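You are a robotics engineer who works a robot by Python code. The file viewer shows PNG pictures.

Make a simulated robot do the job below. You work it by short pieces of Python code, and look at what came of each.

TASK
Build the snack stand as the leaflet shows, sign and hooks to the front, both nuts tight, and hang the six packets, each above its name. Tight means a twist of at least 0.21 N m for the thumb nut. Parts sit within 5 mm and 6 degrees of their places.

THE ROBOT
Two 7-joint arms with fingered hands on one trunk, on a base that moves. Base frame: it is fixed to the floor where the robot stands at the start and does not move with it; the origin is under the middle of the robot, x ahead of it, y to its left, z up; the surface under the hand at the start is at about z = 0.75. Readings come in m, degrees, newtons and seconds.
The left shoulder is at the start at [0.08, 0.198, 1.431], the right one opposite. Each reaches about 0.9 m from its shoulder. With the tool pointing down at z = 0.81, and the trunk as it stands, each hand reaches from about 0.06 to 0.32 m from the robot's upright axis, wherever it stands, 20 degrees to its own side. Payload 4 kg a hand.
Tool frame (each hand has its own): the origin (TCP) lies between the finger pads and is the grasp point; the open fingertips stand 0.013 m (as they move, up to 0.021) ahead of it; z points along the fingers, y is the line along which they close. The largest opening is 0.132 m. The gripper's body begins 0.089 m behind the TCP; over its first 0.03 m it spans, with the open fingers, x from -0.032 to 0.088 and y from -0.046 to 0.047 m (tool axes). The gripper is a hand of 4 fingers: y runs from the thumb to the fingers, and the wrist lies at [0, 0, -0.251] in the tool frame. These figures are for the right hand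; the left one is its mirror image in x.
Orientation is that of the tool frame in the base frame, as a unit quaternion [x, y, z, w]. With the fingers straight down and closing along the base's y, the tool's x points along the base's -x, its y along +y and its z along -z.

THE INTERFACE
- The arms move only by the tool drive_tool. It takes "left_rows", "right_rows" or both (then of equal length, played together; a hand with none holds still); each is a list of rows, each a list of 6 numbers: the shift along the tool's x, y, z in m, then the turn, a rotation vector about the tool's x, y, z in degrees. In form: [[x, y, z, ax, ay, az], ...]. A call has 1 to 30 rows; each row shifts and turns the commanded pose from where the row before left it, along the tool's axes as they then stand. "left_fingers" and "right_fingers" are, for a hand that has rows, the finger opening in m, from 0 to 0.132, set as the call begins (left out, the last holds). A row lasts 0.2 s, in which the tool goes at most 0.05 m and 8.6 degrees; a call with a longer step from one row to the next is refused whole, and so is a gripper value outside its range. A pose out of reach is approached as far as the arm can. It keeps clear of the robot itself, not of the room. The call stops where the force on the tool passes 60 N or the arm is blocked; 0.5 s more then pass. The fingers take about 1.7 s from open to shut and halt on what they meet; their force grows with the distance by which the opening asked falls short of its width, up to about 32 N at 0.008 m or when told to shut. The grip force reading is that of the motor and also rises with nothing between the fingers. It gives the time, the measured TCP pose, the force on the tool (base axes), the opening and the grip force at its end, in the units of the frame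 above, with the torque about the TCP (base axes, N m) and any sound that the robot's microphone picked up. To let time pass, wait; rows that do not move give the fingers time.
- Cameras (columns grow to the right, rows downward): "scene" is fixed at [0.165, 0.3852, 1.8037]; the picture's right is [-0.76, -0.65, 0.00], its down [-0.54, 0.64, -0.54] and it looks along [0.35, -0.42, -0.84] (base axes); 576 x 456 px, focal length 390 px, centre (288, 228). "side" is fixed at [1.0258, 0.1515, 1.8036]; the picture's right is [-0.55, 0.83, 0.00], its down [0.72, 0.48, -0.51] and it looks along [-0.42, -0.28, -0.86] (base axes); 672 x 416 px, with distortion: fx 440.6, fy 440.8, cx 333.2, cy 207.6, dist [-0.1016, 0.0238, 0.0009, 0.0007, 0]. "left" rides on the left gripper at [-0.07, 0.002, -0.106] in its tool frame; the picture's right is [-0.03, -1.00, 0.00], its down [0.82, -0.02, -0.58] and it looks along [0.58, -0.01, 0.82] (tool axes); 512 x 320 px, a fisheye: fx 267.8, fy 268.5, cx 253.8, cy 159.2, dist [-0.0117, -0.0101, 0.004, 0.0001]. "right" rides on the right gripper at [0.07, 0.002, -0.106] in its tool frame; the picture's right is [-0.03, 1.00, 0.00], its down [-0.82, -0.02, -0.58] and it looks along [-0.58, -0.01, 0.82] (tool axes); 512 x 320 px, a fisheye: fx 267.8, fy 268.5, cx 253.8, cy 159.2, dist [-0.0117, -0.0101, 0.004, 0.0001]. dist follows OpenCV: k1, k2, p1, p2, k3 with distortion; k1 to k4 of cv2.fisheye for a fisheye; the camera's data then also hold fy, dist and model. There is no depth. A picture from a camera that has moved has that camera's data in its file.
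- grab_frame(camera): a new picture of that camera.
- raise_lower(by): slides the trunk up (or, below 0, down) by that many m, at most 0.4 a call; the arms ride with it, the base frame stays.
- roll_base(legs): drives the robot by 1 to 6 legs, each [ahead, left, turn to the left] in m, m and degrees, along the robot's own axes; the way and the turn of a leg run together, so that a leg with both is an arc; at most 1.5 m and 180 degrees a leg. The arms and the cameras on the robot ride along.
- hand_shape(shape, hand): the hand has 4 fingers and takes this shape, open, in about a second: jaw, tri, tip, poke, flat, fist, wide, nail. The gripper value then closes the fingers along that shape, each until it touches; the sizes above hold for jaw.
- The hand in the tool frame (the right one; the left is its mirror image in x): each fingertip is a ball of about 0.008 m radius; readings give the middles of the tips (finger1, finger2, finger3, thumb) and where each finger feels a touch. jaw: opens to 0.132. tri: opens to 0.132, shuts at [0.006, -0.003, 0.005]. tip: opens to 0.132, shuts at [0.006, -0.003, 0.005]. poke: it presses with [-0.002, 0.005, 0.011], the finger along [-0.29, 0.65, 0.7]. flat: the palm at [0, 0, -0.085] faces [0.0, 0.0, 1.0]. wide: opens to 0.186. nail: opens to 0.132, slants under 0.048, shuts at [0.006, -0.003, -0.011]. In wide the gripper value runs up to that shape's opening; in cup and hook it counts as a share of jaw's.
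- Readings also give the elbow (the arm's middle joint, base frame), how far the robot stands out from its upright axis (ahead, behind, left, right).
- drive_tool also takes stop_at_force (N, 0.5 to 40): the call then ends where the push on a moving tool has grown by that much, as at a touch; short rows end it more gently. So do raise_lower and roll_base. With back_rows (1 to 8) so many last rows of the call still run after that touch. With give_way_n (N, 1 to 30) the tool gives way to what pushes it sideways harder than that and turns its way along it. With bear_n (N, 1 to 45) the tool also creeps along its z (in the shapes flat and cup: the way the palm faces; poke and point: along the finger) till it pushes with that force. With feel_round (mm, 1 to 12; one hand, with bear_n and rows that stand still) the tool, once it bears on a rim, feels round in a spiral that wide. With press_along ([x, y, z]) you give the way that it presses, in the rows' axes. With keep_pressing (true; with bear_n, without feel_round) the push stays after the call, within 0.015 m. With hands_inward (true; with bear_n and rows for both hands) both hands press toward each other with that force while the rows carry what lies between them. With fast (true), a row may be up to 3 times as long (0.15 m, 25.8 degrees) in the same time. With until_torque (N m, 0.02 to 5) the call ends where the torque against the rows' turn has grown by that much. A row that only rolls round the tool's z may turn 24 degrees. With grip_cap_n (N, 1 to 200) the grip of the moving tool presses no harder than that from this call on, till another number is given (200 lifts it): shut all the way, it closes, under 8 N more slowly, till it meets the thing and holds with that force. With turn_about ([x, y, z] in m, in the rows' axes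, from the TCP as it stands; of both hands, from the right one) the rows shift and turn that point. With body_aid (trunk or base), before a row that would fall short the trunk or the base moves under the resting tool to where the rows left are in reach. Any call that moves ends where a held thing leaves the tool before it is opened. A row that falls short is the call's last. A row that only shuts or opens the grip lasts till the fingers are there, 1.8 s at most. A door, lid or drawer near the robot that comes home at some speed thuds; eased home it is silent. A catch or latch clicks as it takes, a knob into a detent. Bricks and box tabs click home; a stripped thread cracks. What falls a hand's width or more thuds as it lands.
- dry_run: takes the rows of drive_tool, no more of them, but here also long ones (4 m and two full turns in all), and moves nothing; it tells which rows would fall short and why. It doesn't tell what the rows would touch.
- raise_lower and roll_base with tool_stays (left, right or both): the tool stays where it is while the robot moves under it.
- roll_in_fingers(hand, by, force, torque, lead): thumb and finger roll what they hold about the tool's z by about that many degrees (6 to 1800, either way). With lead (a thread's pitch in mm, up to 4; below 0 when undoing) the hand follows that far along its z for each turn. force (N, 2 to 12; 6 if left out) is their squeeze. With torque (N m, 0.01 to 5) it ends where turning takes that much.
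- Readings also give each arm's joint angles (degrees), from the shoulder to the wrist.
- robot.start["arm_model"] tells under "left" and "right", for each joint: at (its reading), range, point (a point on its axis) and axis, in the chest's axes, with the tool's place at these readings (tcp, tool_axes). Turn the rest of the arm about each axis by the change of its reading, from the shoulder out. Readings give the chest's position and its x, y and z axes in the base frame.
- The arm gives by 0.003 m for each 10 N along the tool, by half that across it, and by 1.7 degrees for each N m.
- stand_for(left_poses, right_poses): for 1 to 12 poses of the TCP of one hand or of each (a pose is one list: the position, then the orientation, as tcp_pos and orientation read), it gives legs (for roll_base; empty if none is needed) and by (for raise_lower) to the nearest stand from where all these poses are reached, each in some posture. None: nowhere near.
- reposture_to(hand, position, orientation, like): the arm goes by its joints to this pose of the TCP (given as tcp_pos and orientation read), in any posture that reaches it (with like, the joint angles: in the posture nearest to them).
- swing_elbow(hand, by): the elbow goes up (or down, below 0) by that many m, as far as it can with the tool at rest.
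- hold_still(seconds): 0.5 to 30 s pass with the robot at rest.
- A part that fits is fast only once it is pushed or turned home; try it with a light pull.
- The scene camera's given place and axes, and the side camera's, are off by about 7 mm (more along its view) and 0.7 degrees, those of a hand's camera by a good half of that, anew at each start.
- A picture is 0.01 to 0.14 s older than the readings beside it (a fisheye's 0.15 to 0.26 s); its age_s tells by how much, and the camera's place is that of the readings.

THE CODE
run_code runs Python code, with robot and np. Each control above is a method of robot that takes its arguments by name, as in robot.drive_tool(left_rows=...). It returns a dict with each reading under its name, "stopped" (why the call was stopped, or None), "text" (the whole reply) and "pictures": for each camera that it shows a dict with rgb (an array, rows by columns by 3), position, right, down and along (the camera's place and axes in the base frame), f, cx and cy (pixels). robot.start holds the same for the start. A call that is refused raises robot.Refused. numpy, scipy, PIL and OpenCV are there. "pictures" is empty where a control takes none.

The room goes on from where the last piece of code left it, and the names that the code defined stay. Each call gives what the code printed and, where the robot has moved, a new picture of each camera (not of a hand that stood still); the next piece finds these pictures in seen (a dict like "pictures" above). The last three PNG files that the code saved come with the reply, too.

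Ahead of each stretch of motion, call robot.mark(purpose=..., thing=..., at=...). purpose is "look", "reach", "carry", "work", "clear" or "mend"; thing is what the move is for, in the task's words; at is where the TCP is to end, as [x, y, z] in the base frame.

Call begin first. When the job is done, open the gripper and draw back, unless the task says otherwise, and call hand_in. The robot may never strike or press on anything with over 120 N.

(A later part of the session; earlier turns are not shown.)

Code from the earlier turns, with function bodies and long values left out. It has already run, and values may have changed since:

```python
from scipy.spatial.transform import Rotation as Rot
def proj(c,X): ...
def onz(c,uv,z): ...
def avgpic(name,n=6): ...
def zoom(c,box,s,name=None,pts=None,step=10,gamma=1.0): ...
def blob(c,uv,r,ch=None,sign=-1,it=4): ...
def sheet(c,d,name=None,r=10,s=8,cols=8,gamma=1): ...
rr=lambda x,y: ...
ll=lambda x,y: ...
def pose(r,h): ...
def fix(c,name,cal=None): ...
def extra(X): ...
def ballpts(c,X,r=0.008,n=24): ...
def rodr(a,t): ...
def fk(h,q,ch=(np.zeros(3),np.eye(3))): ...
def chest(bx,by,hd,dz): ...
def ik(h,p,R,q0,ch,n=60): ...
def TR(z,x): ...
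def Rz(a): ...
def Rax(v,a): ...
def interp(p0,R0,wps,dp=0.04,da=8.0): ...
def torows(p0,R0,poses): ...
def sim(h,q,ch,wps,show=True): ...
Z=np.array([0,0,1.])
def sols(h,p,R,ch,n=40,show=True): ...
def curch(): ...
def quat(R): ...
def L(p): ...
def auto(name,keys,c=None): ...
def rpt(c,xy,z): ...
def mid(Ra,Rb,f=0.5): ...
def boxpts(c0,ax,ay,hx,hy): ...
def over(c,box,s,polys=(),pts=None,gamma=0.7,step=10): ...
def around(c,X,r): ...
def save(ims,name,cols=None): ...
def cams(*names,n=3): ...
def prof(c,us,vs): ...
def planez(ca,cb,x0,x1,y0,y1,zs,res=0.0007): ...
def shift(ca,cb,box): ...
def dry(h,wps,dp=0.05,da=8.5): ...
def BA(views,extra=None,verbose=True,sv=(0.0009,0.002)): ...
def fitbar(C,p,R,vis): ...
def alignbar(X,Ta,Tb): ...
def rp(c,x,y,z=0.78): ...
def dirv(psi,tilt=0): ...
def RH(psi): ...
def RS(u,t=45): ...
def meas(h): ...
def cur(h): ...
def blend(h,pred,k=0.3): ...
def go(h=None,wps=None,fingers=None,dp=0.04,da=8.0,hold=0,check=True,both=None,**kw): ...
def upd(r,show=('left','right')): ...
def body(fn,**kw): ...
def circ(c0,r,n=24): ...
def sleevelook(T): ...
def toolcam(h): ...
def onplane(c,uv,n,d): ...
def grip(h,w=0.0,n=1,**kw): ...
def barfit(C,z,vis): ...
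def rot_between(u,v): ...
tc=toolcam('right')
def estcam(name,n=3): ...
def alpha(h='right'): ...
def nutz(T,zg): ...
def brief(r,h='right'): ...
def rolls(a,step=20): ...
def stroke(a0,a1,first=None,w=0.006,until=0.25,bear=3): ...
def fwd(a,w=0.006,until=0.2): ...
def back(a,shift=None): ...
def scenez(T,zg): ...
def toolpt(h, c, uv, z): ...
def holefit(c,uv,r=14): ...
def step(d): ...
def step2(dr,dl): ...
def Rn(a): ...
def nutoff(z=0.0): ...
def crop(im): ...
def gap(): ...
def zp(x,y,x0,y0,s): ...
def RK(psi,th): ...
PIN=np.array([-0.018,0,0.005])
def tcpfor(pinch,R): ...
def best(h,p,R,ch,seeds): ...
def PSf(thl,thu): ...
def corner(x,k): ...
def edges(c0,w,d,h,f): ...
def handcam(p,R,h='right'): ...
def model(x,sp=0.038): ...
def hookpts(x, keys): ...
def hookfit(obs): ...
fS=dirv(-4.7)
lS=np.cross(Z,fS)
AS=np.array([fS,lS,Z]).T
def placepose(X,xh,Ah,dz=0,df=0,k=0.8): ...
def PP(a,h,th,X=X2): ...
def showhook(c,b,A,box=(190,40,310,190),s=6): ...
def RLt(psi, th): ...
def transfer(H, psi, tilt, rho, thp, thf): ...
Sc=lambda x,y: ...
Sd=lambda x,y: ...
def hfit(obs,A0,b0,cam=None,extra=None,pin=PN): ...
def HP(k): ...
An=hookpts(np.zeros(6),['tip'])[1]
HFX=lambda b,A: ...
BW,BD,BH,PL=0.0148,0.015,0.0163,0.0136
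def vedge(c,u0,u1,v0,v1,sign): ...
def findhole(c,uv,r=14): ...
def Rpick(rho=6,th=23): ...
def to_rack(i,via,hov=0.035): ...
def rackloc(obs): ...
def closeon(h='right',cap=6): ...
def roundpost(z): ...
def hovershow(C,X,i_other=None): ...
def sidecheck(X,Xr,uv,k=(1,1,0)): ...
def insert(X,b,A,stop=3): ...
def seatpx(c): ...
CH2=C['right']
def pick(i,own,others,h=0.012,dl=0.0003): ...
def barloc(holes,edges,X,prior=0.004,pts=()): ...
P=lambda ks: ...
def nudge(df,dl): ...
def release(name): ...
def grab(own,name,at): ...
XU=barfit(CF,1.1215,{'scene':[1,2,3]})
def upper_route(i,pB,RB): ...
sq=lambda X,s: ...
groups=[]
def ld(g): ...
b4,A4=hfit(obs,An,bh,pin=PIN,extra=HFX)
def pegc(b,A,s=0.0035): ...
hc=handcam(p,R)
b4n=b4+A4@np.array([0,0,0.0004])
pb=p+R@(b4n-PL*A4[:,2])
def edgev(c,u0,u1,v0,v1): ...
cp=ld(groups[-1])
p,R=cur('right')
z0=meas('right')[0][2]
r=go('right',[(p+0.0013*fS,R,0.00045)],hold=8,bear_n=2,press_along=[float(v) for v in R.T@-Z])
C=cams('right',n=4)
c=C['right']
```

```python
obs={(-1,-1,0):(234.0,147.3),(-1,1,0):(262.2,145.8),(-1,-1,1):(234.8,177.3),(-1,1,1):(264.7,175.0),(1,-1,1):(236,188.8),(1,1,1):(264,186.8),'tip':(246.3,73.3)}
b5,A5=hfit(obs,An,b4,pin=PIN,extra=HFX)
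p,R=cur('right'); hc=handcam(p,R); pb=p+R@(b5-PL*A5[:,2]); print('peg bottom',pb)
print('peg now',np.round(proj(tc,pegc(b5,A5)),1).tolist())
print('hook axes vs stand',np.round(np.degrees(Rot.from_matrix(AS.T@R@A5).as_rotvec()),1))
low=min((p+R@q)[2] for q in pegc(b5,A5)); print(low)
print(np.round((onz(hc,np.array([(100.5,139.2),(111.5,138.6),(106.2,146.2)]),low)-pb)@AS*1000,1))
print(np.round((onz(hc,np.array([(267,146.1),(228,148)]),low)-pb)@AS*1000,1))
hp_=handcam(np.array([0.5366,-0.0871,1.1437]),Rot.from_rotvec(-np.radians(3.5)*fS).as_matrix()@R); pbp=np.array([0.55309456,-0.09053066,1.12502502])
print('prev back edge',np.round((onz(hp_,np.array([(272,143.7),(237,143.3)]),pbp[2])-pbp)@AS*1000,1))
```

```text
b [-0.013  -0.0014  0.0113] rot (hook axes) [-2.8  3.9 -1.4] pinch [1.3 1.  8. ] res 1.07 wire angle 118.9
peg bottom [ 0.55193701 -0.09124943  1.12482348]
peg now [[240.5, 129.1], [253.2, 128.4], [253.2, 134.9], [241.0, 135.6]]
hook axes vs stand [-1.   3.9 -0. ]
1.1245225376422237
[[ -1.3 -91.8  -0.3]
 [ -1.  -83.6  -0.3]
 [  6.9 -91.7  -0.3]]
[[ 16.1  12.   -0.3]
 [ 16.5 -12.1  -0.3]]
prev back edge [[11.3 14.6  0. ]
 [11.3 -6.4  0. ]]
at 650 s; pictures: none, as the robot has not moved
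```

```python
p,R=cur('right'); tip=b5-PL*A5[:,2]; pb=p+R@tip
R2=AS@Rot.from_rotvec(np.radians([-0.3,0.6,0])).as_matrix()@A5.T
pb2=pb+0.0012*fS-0.0006*lS+0.004*Z
r=go('right',[(p+0.002*Z,R,0.003),(pb2-R2@tip,R2,0.003)],hold=1)
C=cams('right',n=6); c=C['right']
save([over(c,(225,110,275,195),11,gamma=0.6,step=5),over(c,(228,45,268,95),14,gamma=0.8,step=5),over(c,(90,115,130,165),14,gamma=0.9,step=5)],'b.png')
```

```text
t=651.1 stopped=None base [0.0039, -0.4566, 20.3] chest z 1.4207
  right [0.5364, -0.0899, 1.1454] F [-0.6, 0.1, -0.1] T [0.0, 0.0, 0.02] w 0.0033 g 6.3 q [-42.6, 40.5, 44.7, 21.3, 11.5, -112.0, 9.3]
  * right_touch [None, [-0.0184, 0.0072, 0.0048], [-0.0182, -0.0095, 0.0044], None]
  miss mm [-0.1 -0.2 -0.9] deg [-0.04 -0.18  0.1 ]
at 651 s; pictures: scene, right, side, b.png
```

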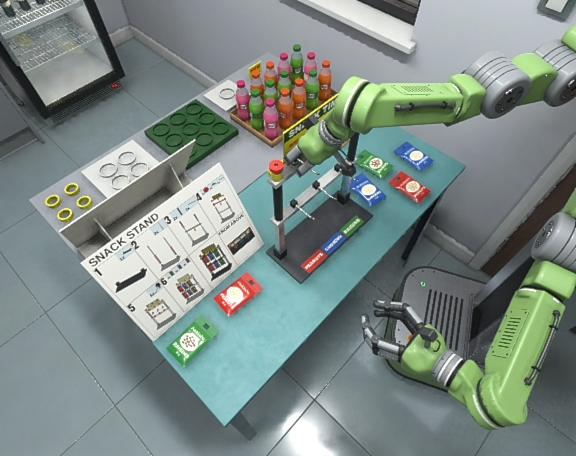

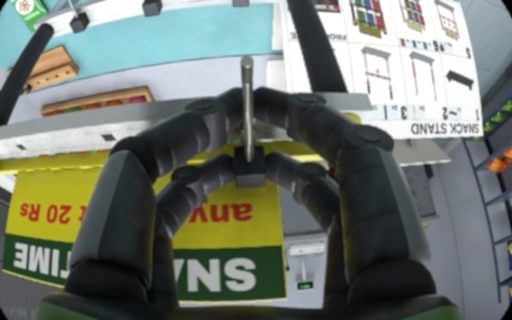

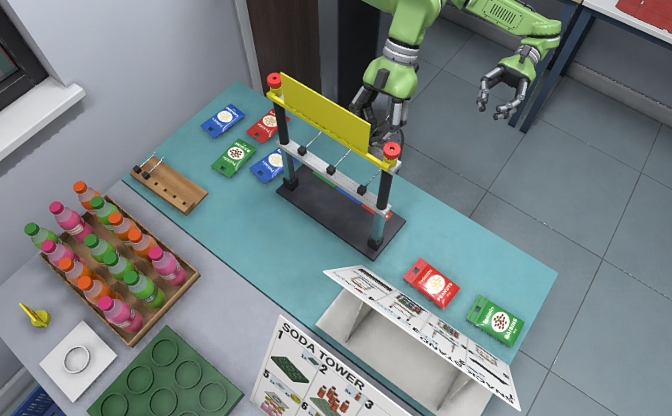

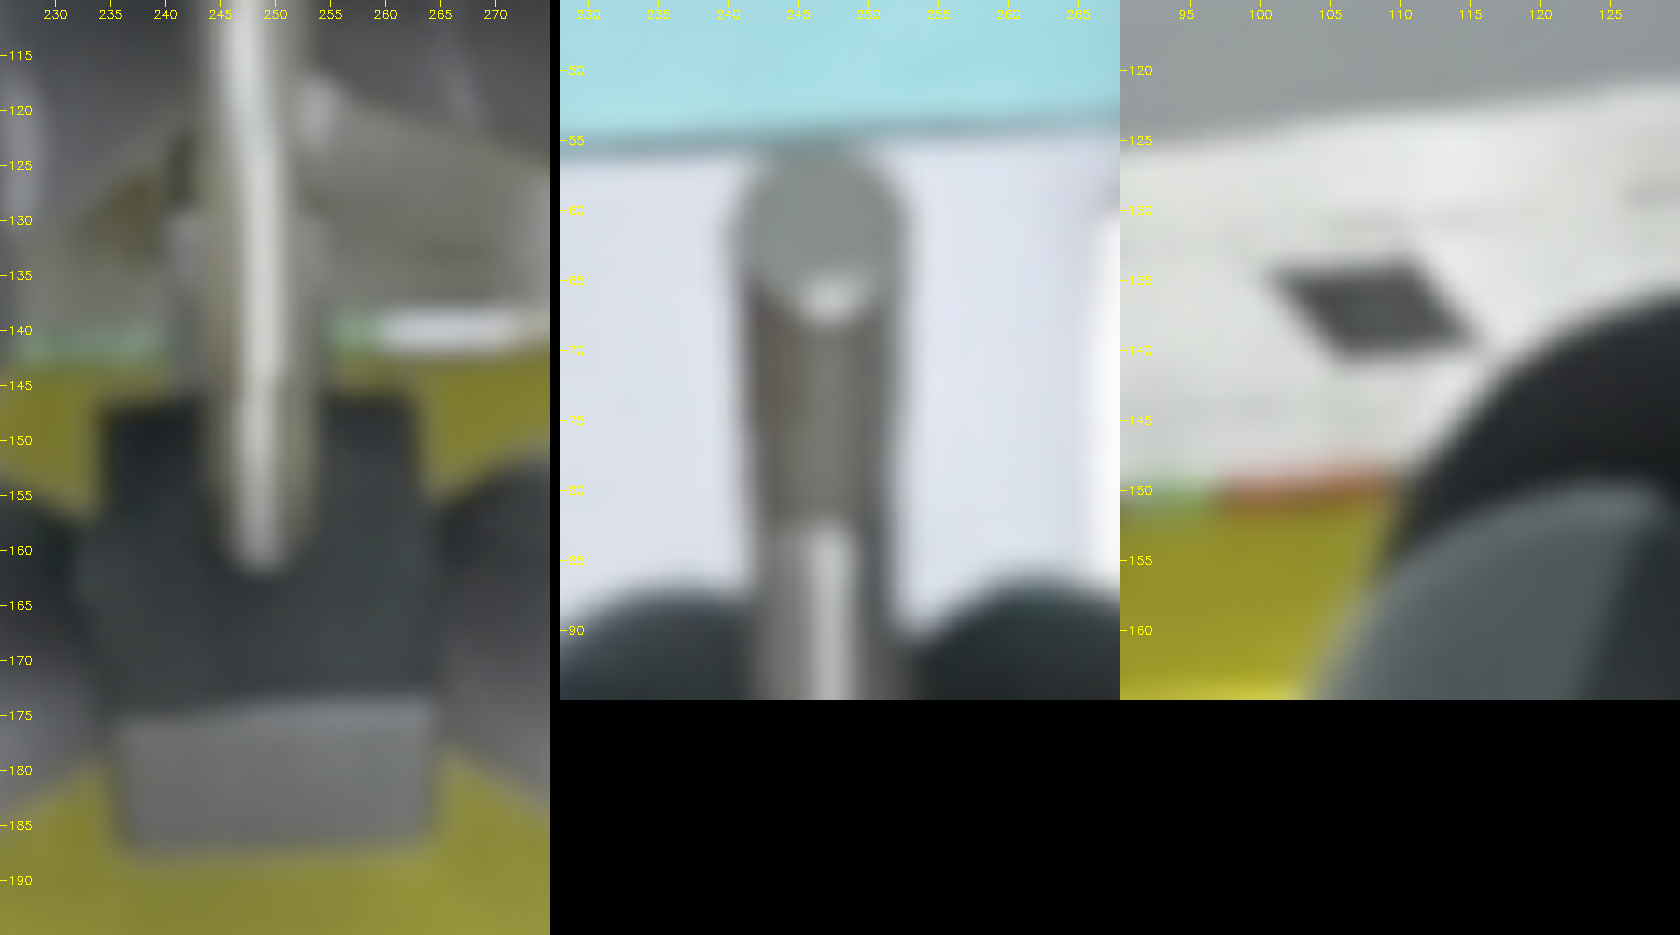

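```python
obs={(-1,-1,0):(233.8,146.5),(-1,1,0):(262.5,144.9),(-1,-1,1):(235,175.0),(-1,1,1):(264.7,173.0),(1,-1,1):(235.7,187.8),(1,1,1):(264,186.3),'tip':(246.5,61.5)}
b6,A6=hfit(obs,An,b4,pin=PIN,extra=HFX)
for nm,(p,R) in (('est',cur('right')),('meas',meas('right'))):
    hc=handcam(p,R); pb=p+R@(b6-PL*A6[:,2]); print(nm,'peg bottom',np.round(pb,4),'tilt',np.round(np.degrees(Rot.from_matrix(AS.T@R@A6).as_rotvec()),1))
    for z in (1.1240,1.1245,1.125):
        Q=(onz(hc,np.array([(100.2,134.0),(111,133.3),(105.5,141),(116.3,139.7),(240,123.2),(265,138.0),(232,139.8)]),z)-pb)@AS*1000
        print(z,np.round(Q[:,:2],1).tolist())
    pf=onz(hc,np.array([(240.2,129.2),(254.9,128.8)]),pb[2]-0.0002); print('peg front',np.round((pf-pb)@AS*1000,1).tolist())
```

```text
b [-0.0132 -0.0013  0.012 ] rot (hook axes) [-2.7  0.5 -1.5] pinch [1.2 1.  8.5] res 0.62 wire angle 115.5
est peg bottom [ 0.5544 -0.092   1.1281] tilt [-0.1 -2.9 -0.2]
1.124 [[-3.7, -92.3], [-3.3, -84.3], [5.1, -92.9], [4.7, -84.2], [-3.8, -3.8], [14.0, 11.0], [14.2, -9.5]]
1.1245 [[-4.4, -91.8], [-4.0, -83.8], [4.3, -92.3], [3.9, -83.7], [-4.5, -3.8], [13.1, 10.9], [13.3, -9.5]]
1.125 [[-5.2, -91.2], [-4.8, -83.3], [3.5, -91.8], [3.1, -83.2], [-5.3, -3.8], [12.3, 10.9], [12.5, -9.4]]
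peg front [[-3.6, -3.8, -0.2], [-3.3, 4.4, -0.2]]
meas peg bottom [ 0.5544 -0.0921  1.1275] tilt [-0.1 -3.  -0.1]
1.124 [[-4.4, -91.7], [-4.0, -83.8], [4.4, -92.3], [3.9, -83.7], [-4.6, -3.8], [13.0, 10.9], [13.3, -9.5]]
1.1245 [[-5.1, -91.2], [-4.7, -83.3], [3.6, -91.7], [3.1, -83.2], [-5.4, -3.8], [12.2, 10.9], [12.4, -9.4]]
1.125 [[-5.9, -90.7], [-5.5, -82.8], [2.8, -91.2], [2.3, -82.7], [-6.1, -3.7], [11.3, 10.8], [11.6, -9.4]]
peg front [[-3.6, -3.8, -0.2], [-3.3, 4.4, -0.2]]
at 651 s; pictures: none, as the robot has not moved
```

```python
p,R=cur('right'); d=-0.0007*fS-0.0003*lS; z0=meas('right')[0][2]
r=go('right',[(p+d-0.0015*Z,R,0.002),(p+d-0.006*Z,R,0.0012),(p+d-0.0175*Z,R,0.0025)],stop_at_force=2)
print('sank',(z0-r['right_tcp_pos'][2])*1000)
C=cams('right',n=6); c=C['right']
save([over(c,(225,110,275,195),11,gamma=0.6,step=5),over(c,(228,45,268,95),14,gamma=0.8,step=5),over(c,(90,115,130,165),14,gamma=0.9,step=5)],'b.png')
```

```text
t=653.5 stopped=None base [0.0039, -0.4566, 20.3] chest z 1.4207
  right [0.536, -0.088, 1.1296] F [0.7, 1.0, 1.2] T [-0.03, 0.06, 0.01] w 0.0028 g 6.1 q [-42.6, 39.4, 43.8, 21.8, 10.4, -109.9, 9.0]
  miss mm [0.3 2.  1.1] deg [-0.03 -0.24  0.07]
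sank 15.800000000000036
at 654 s; pictures: scene, right, side, b.png
```

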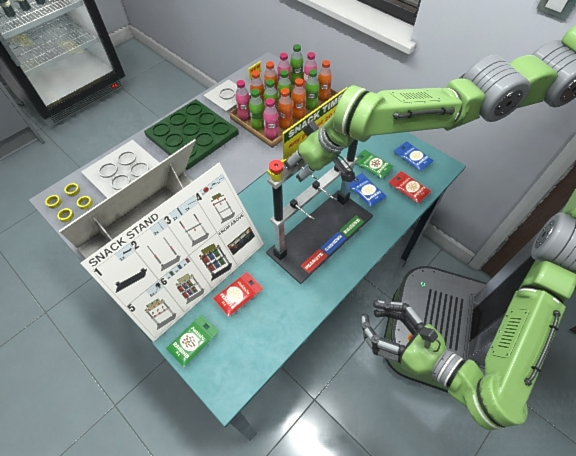

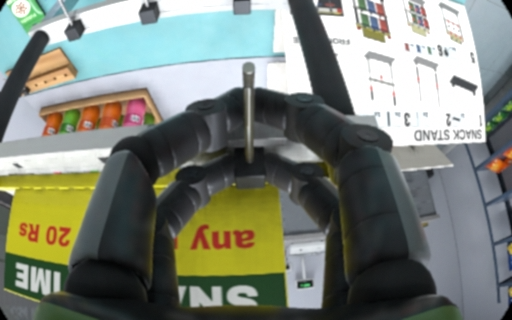

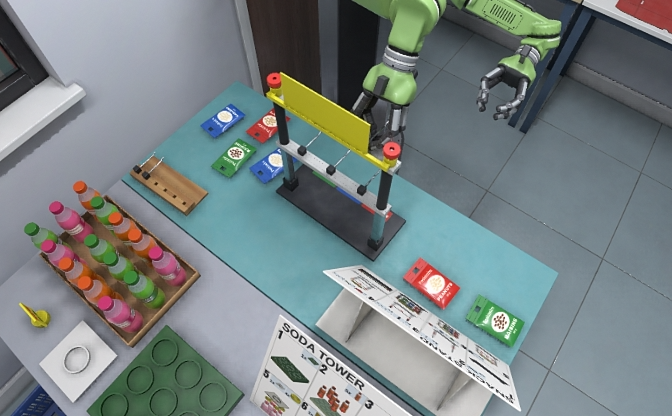

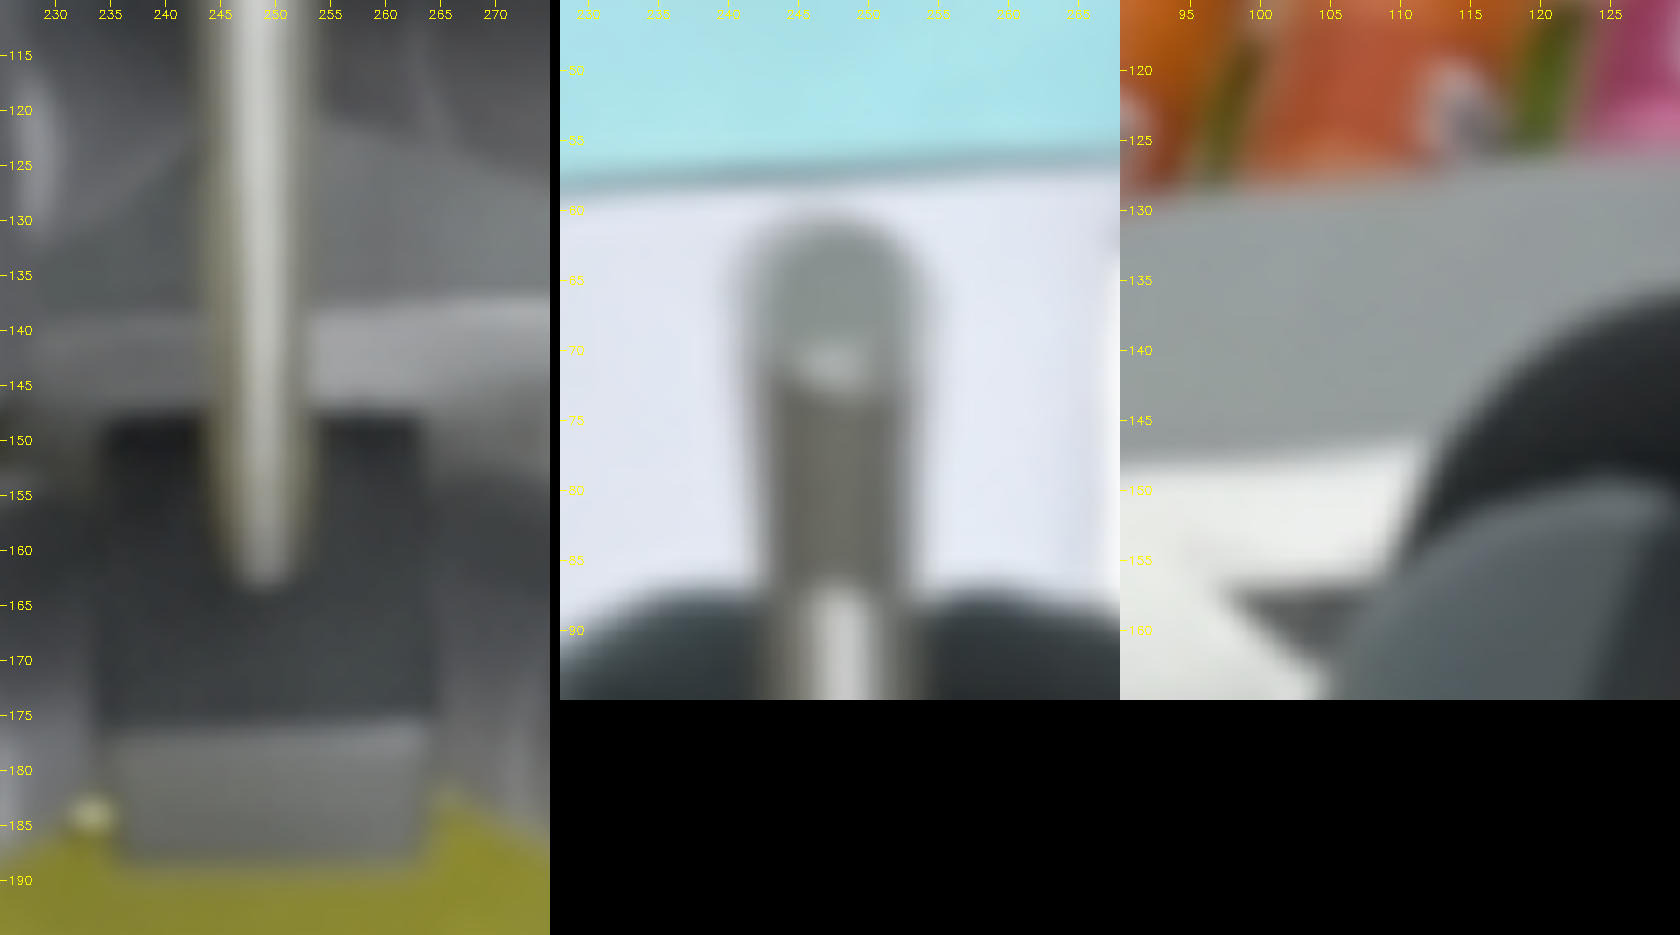

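```python
C=release('hook 4'); c=C['right']
save([over(c,(200,20,300,150),7,gamma=0.6,step=10),over(CH2,(200,20,300,150),7,gamma=0.6)],'b.png')
```

```text
t=655.8 stopped=None base [0.0039, -0.4566, 20.3] chest z 1.4207
  right [0.5111, -0.0909, 1.1732] F [-0.2, -0.2, -0.6] T [0.0, 0.02, -0.02] w 0.0193 g 0.0 q [-44.7, 37.9, 51.2, 21.3, 14.2, -118.2, 12.9]
  miss mm [-0.8 -0.9  0.5] deg [ 0.09 -0.06  0.08]
at 656 s; pictures: scene, right, side, b.png
```

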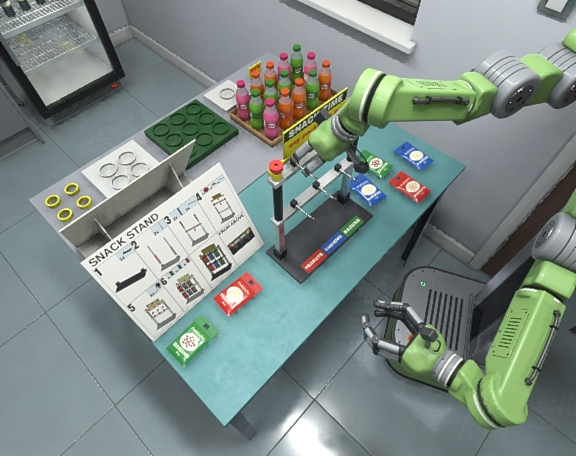

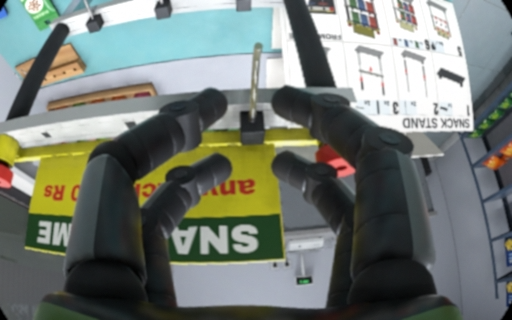

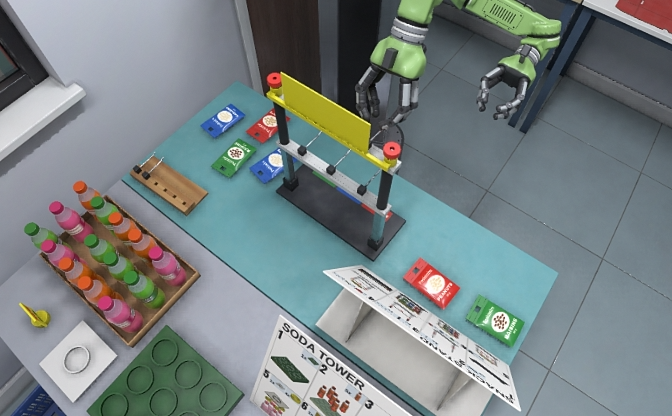

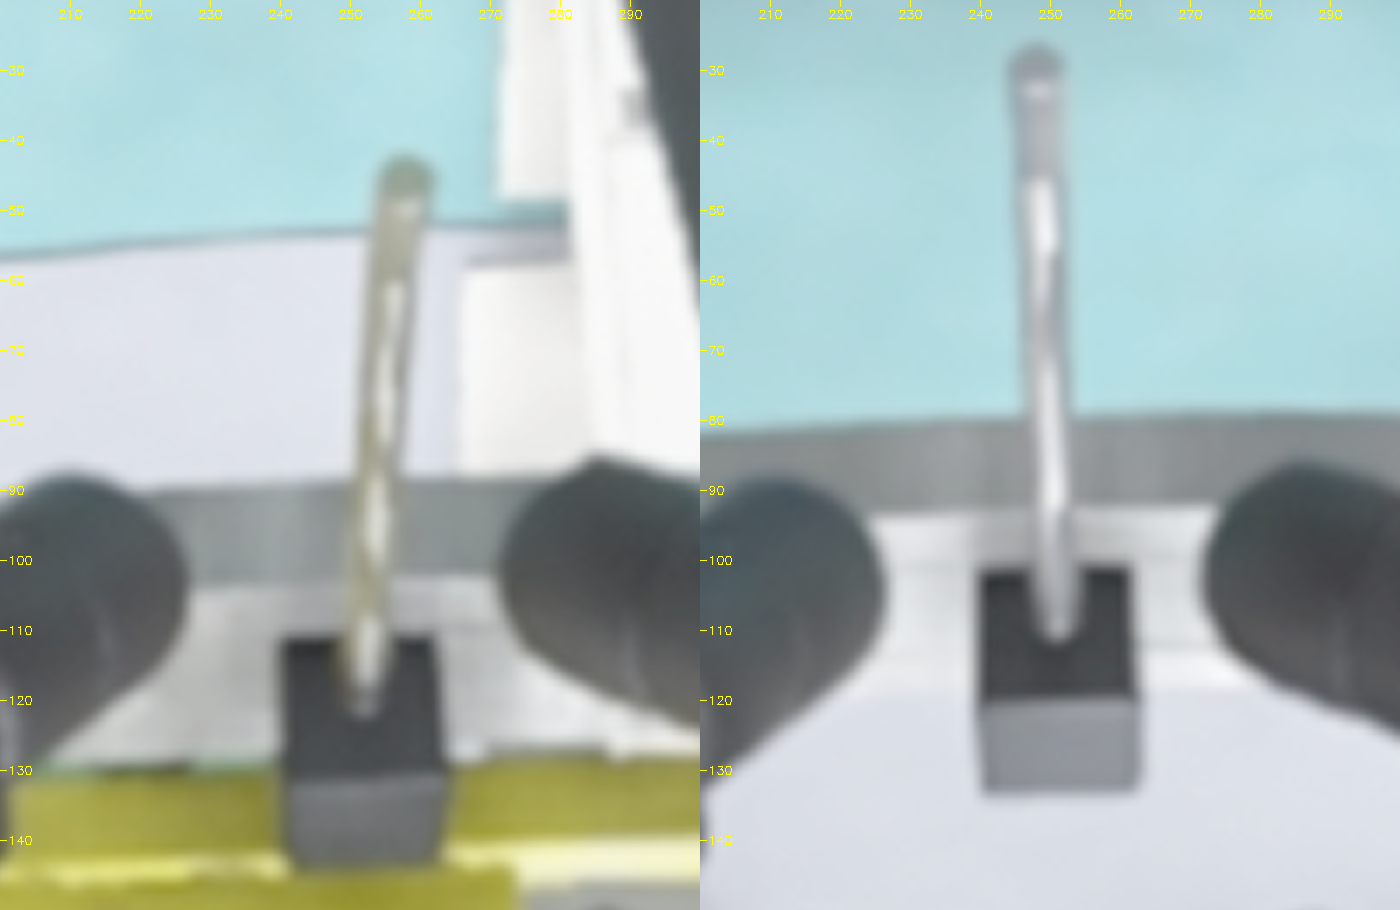

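```python
via=[(np.array([0.485,-0.20,1.17]),RK(-4.7,36)),(np.array([0.468,-0.34,1.14]),RK(-4.7,44)),(np.array([0.495,-0.45,1.05]),RK(-4.7,42))]
r=to_rack(4,via)
C=cams('right',n=5); c=C['right']
save([over(c,(150,20,330,170),7,gamma=0.6,step=10)],'b.png')
```

```text
t=660.8 stopped=None base [0.0039, -0.4566, 20.3] chest z 1.426
  right [0.7182, -0.6794, 0.8148] F [-0.3, 1.0, -0.7] T [-0.01, 0.01, 0.05] w 0.0171 g 0.1 q [25.3, 15.6, 29.3, 27.8, 10.4, -57.6, -77.1]
  miss mm [ 0.4  0.3 -1.1] deg [ 0.27 -0.04 -0.16]
at 661 s; pictures: scene, right, side, b.png
```

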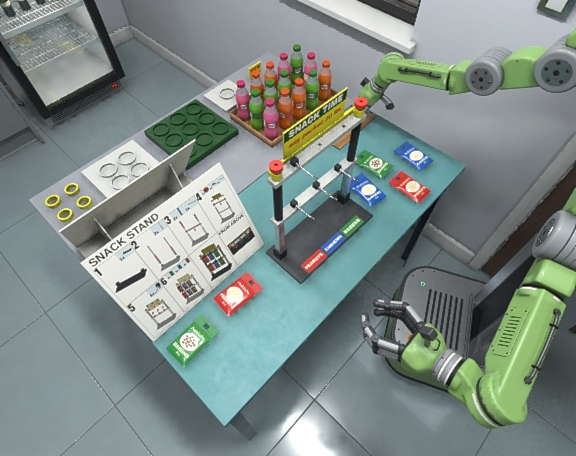

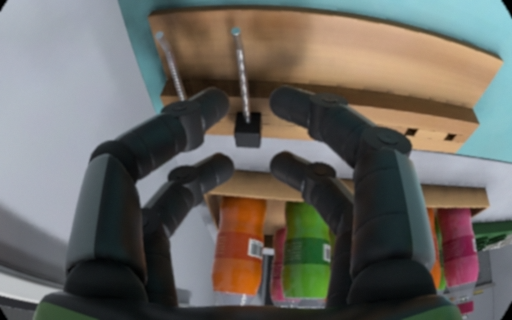

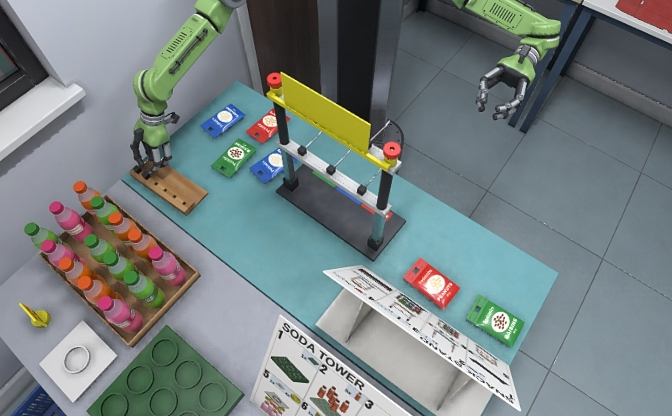

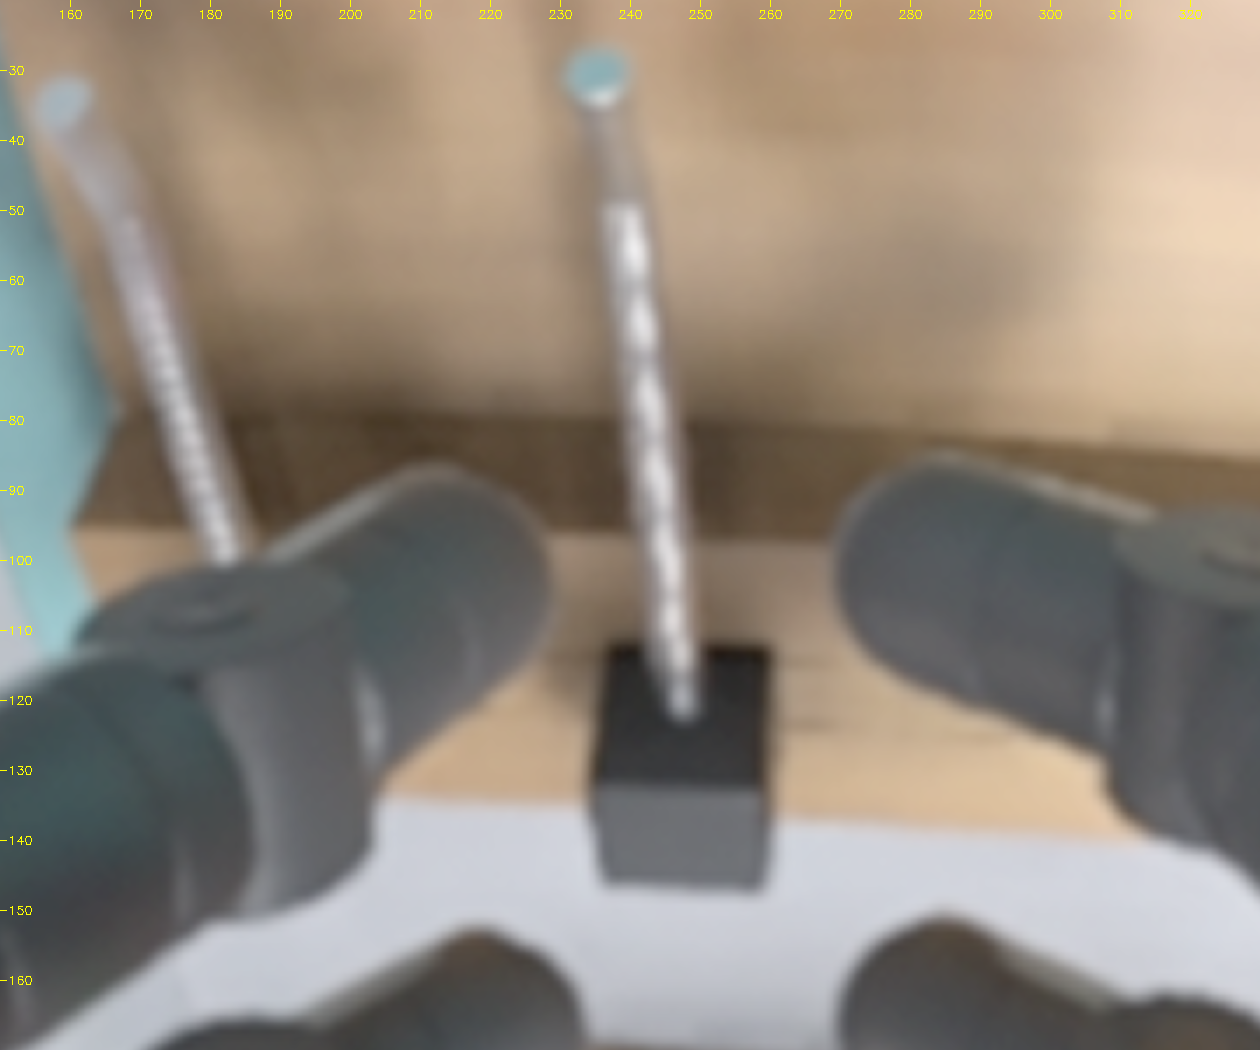

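```python
print(meas('right')[0], cur('right')[0])
own={(-1,-1,0):(236.7,112.2),(-1,1,0):(259.8,112.4),(-1,-1,1):(234.2,131.8),(-1,1,1):(260.3,132.5),(1,-1,1):(236.0,146.6),(1,1,1):(259.2,147.3),'tip':(235.3,31.0)}
C,A1=pick(4,own,[(5,'tip',(159,34.5))])
```

```text
[ 0.7182 -0.6794  0.8148] [ 0.71792469 -0.67961311  0.8155936 ]
rack shift [-3.1 -1.8  1.2] [0.21 0.12 0.02] res 1.5 0.61
b [-0.0116 -0.0013  0.0484] rot (hook axes) [-1.9 -0.7  1.9] pinch [-10.4   4.7  42.4] res 1.54 wire angle 112.1
by size [ 0.5 -0.3 -0.2]
t=663.3 stopped=None base [0.0039, -0.4566, 20.3] chest z 1.426
  right [0.7273, -0.6844, 0.7845] F [0.4, 0.3, 0.5] T [-0.04, 0.01, 0.01] w 0.017 g 0.0 q [25.9, 29.0, 14.5, 20.2, 6.7, -46.9, -79.9]
  * right_touch [None, None, [-0.0157, -0.0303, 0.0018], None]
  miss mm [-1.3  0.6 -1.1] deg [ 0.06 -0.02 -0.03]
[None, None, [-0.0157, -0.0303, 0.0018], None]
at 663 s; pictures: scene, right, side, b.png
```

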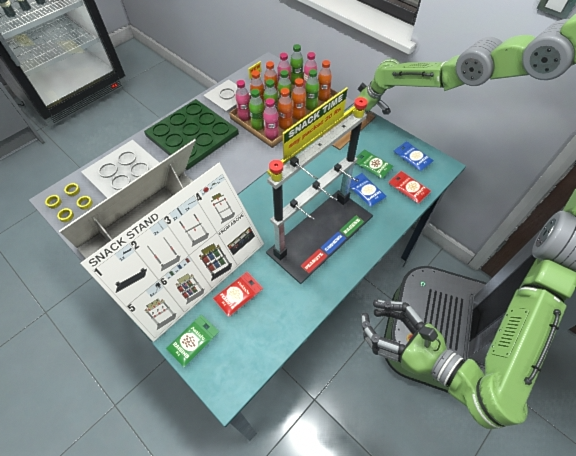

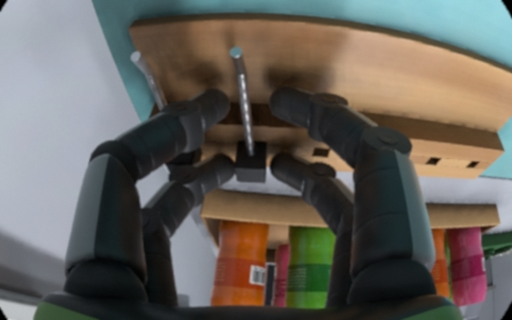

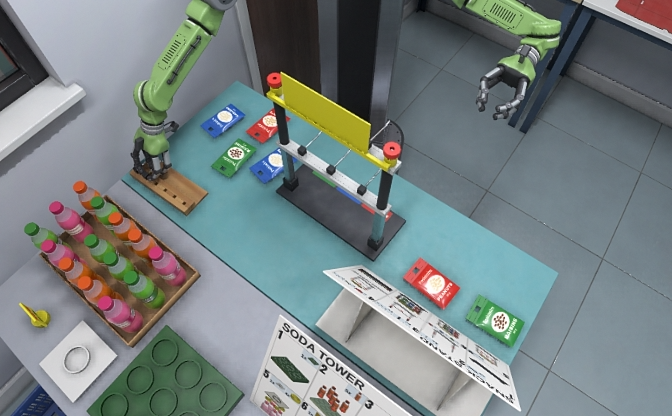

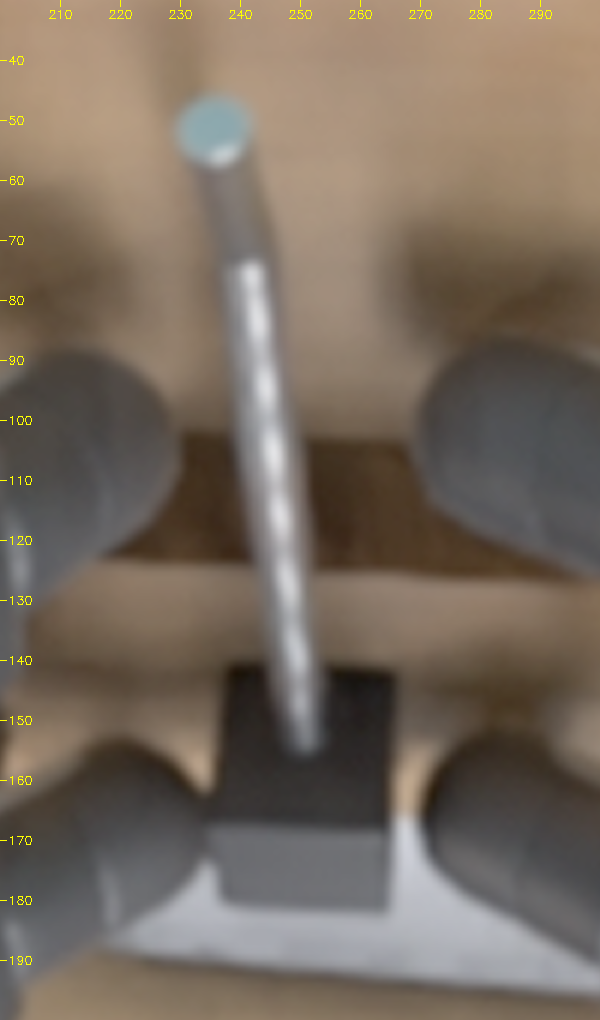

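```python
own={(-1,-1,0):(237.6,141.0),(-1,1,0):(266,141.8),(-1,-1,1):(234.8,167.2),(-1,1,1):(265.2,168.0),(1,-1,1):(236.8,181.3),(1,1,1):(264.8,182),'tip':(235.7,51.7)}
C=grab(own,'hook 5',[0.529,-0.178,1.133])
```

```text
b [-0.013   0.0009  0.0159] rot (hook axes) [ 4.4 -1.7  2. ] pinch [ 0.3 -0.  12. ] res 1.11 wire angle 113.2
t=664.8 stopped=None base [0.0039, -0.4566, 20.3] chest z 1.426
  g 6.2 [[0.0186, 0.0059, 0.0039], [-0.0177, 0.0146, 0.0065], [-0.0176, -0.0125, 0.0057], [0.0179, -0.0059, 0.0051]] [None, [-0.0178, 0.009, 0.0063], [-0.0183, -0.0068, 0.0048], None] [0.07, 0.03, 0.34]
t=666.0 stopped=stopped in row 4 (right hand): the held thing left the tool; the commanded pose is now the base [0.0039, -0.4566, 20.3] chest z 1.426
  right [0.7289, -0.6838, 0.7912] F [0.5, -0.4, -0.2] T [0.0, 0.03, 0.02] w 0.0039 g 6.2 q [26.0, 26.3, 18.0, 21.5, 7.8, -49.3, -79.6]
  * right_touch [None, [-0.018, 0.0094, 0.0056], [-0.0178, -0.0072, 0.0057], None]
  miss mm [  0.7   1.  -29.1] deg [ 0.04 -0.02 -0.02]
[[0.0181, 0.0034, 0.0029], [-0.0177, 0.0146, 0.0065], [-0.0184, -0.0129, 0.0044], [0.0174, -0.0053, 0.0044]]
at 666 s; pictures: scene, right, side, b.png
```

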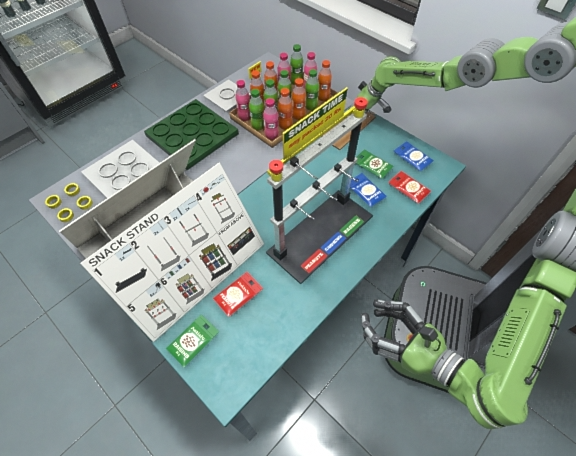

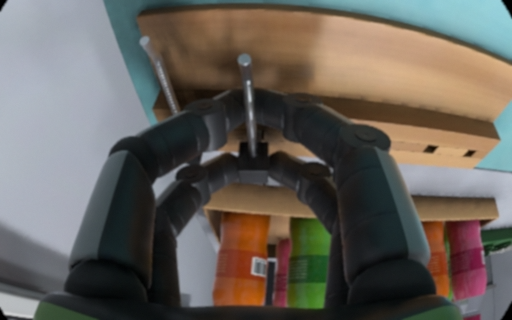

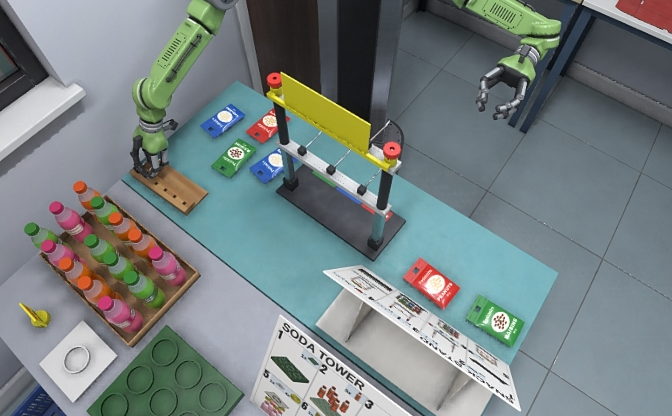

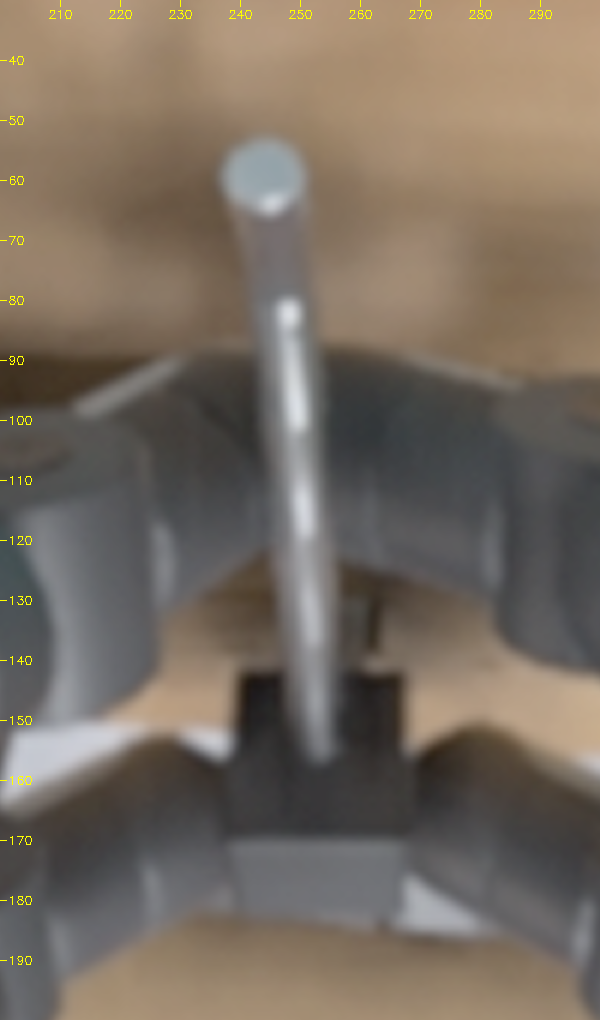

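```python
obs={(-1,-1,0):(239.5,142.3),(-1,1,0):(267.6,142.3),(-1,-1,1):(238.3,169.5),(-1,1,1):(268,169.6),(1,-1,1):(239,182.3),(1,1,1):(266.8,182.8),'tip':(244,59.2)}
bh,Ah=hfit(obs,An,np.array([-0.013,0.001,0.015]),pin=PIN,extra=HFX)
pB,RB=placepose(XU[2]+[0,0.001,0.0015]-0.010*lS,bh,Ah,0.008,-0.015)
p,R=cur('right')
r=go('right',[(p+0.010*Z,R,0.005),(p+0.030*Z,R,0.012)],stop_at_force=5)
assert r['stopped'] is None and r['right_touch'][1] is not None
r=go('right',upper_route(2,pB,RB))
C=cams('right',n=5); c=C['right']
save([over(c,(215,45,295,195),6,gamma=0.6,step=10),over(c,(40,85,160,160),8,gamma=0.8)],'b.png')
save([over(c,(330,80,450,160),8,gamma=0.8)],'c.png')
```

```text
b [-0.0134  0.0017  0.0158] rot (hook axes) [2.3 0.5 0.8] pinch [-0.5 -1.2 11.7] res 1.16 wire angle 115.5
t=667.7 stopped=None base [0.0039, -0.4566, 20.3] chest z 1.426
  right [0.7291, -0.6845, 0.8214] F [-0.3, 0.3, 0.2] T [-0.02, 0.01, 0.0] w 0.004 g 5.9 q [26.0, 18.4, 28.3, 26.0, 10.7, -57.6, -78.0]
  * right_touch [None, [-0.0175, 0.0084, 0.0059], [-0.0185, -0.007, 0.0058], None]
  miss mm [ 0.2 -0.7  0.2] deg [ 0.02 -0.01 -0.01]
t=670.6 stopped=stopped in row 13 (right hand): the held thing left the tool; the commanded pose is now th base [0.0038, -0.4566, 20.3] chest z 1.426
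  right [0.5513, -0.4906, 0.982] F [0.3, -0.6, -1.2] T [0.06, -0.02, -0.02] w 0.004 g 5.9 q [-7.4, -46.7, 70.0, 76.0, 3.3, -80.8, -33.1]
  * right_touch [None, [-0.0186, 0.0092, 0.006], [-0.0185, -0.0073, 0.0052], None]
  miss mm [  38.8 -303.3 -171.7] deg [  0.78 -11.2    1.7 ]
at 671 s; pictures: scene, right, side, b.png, c.png
```

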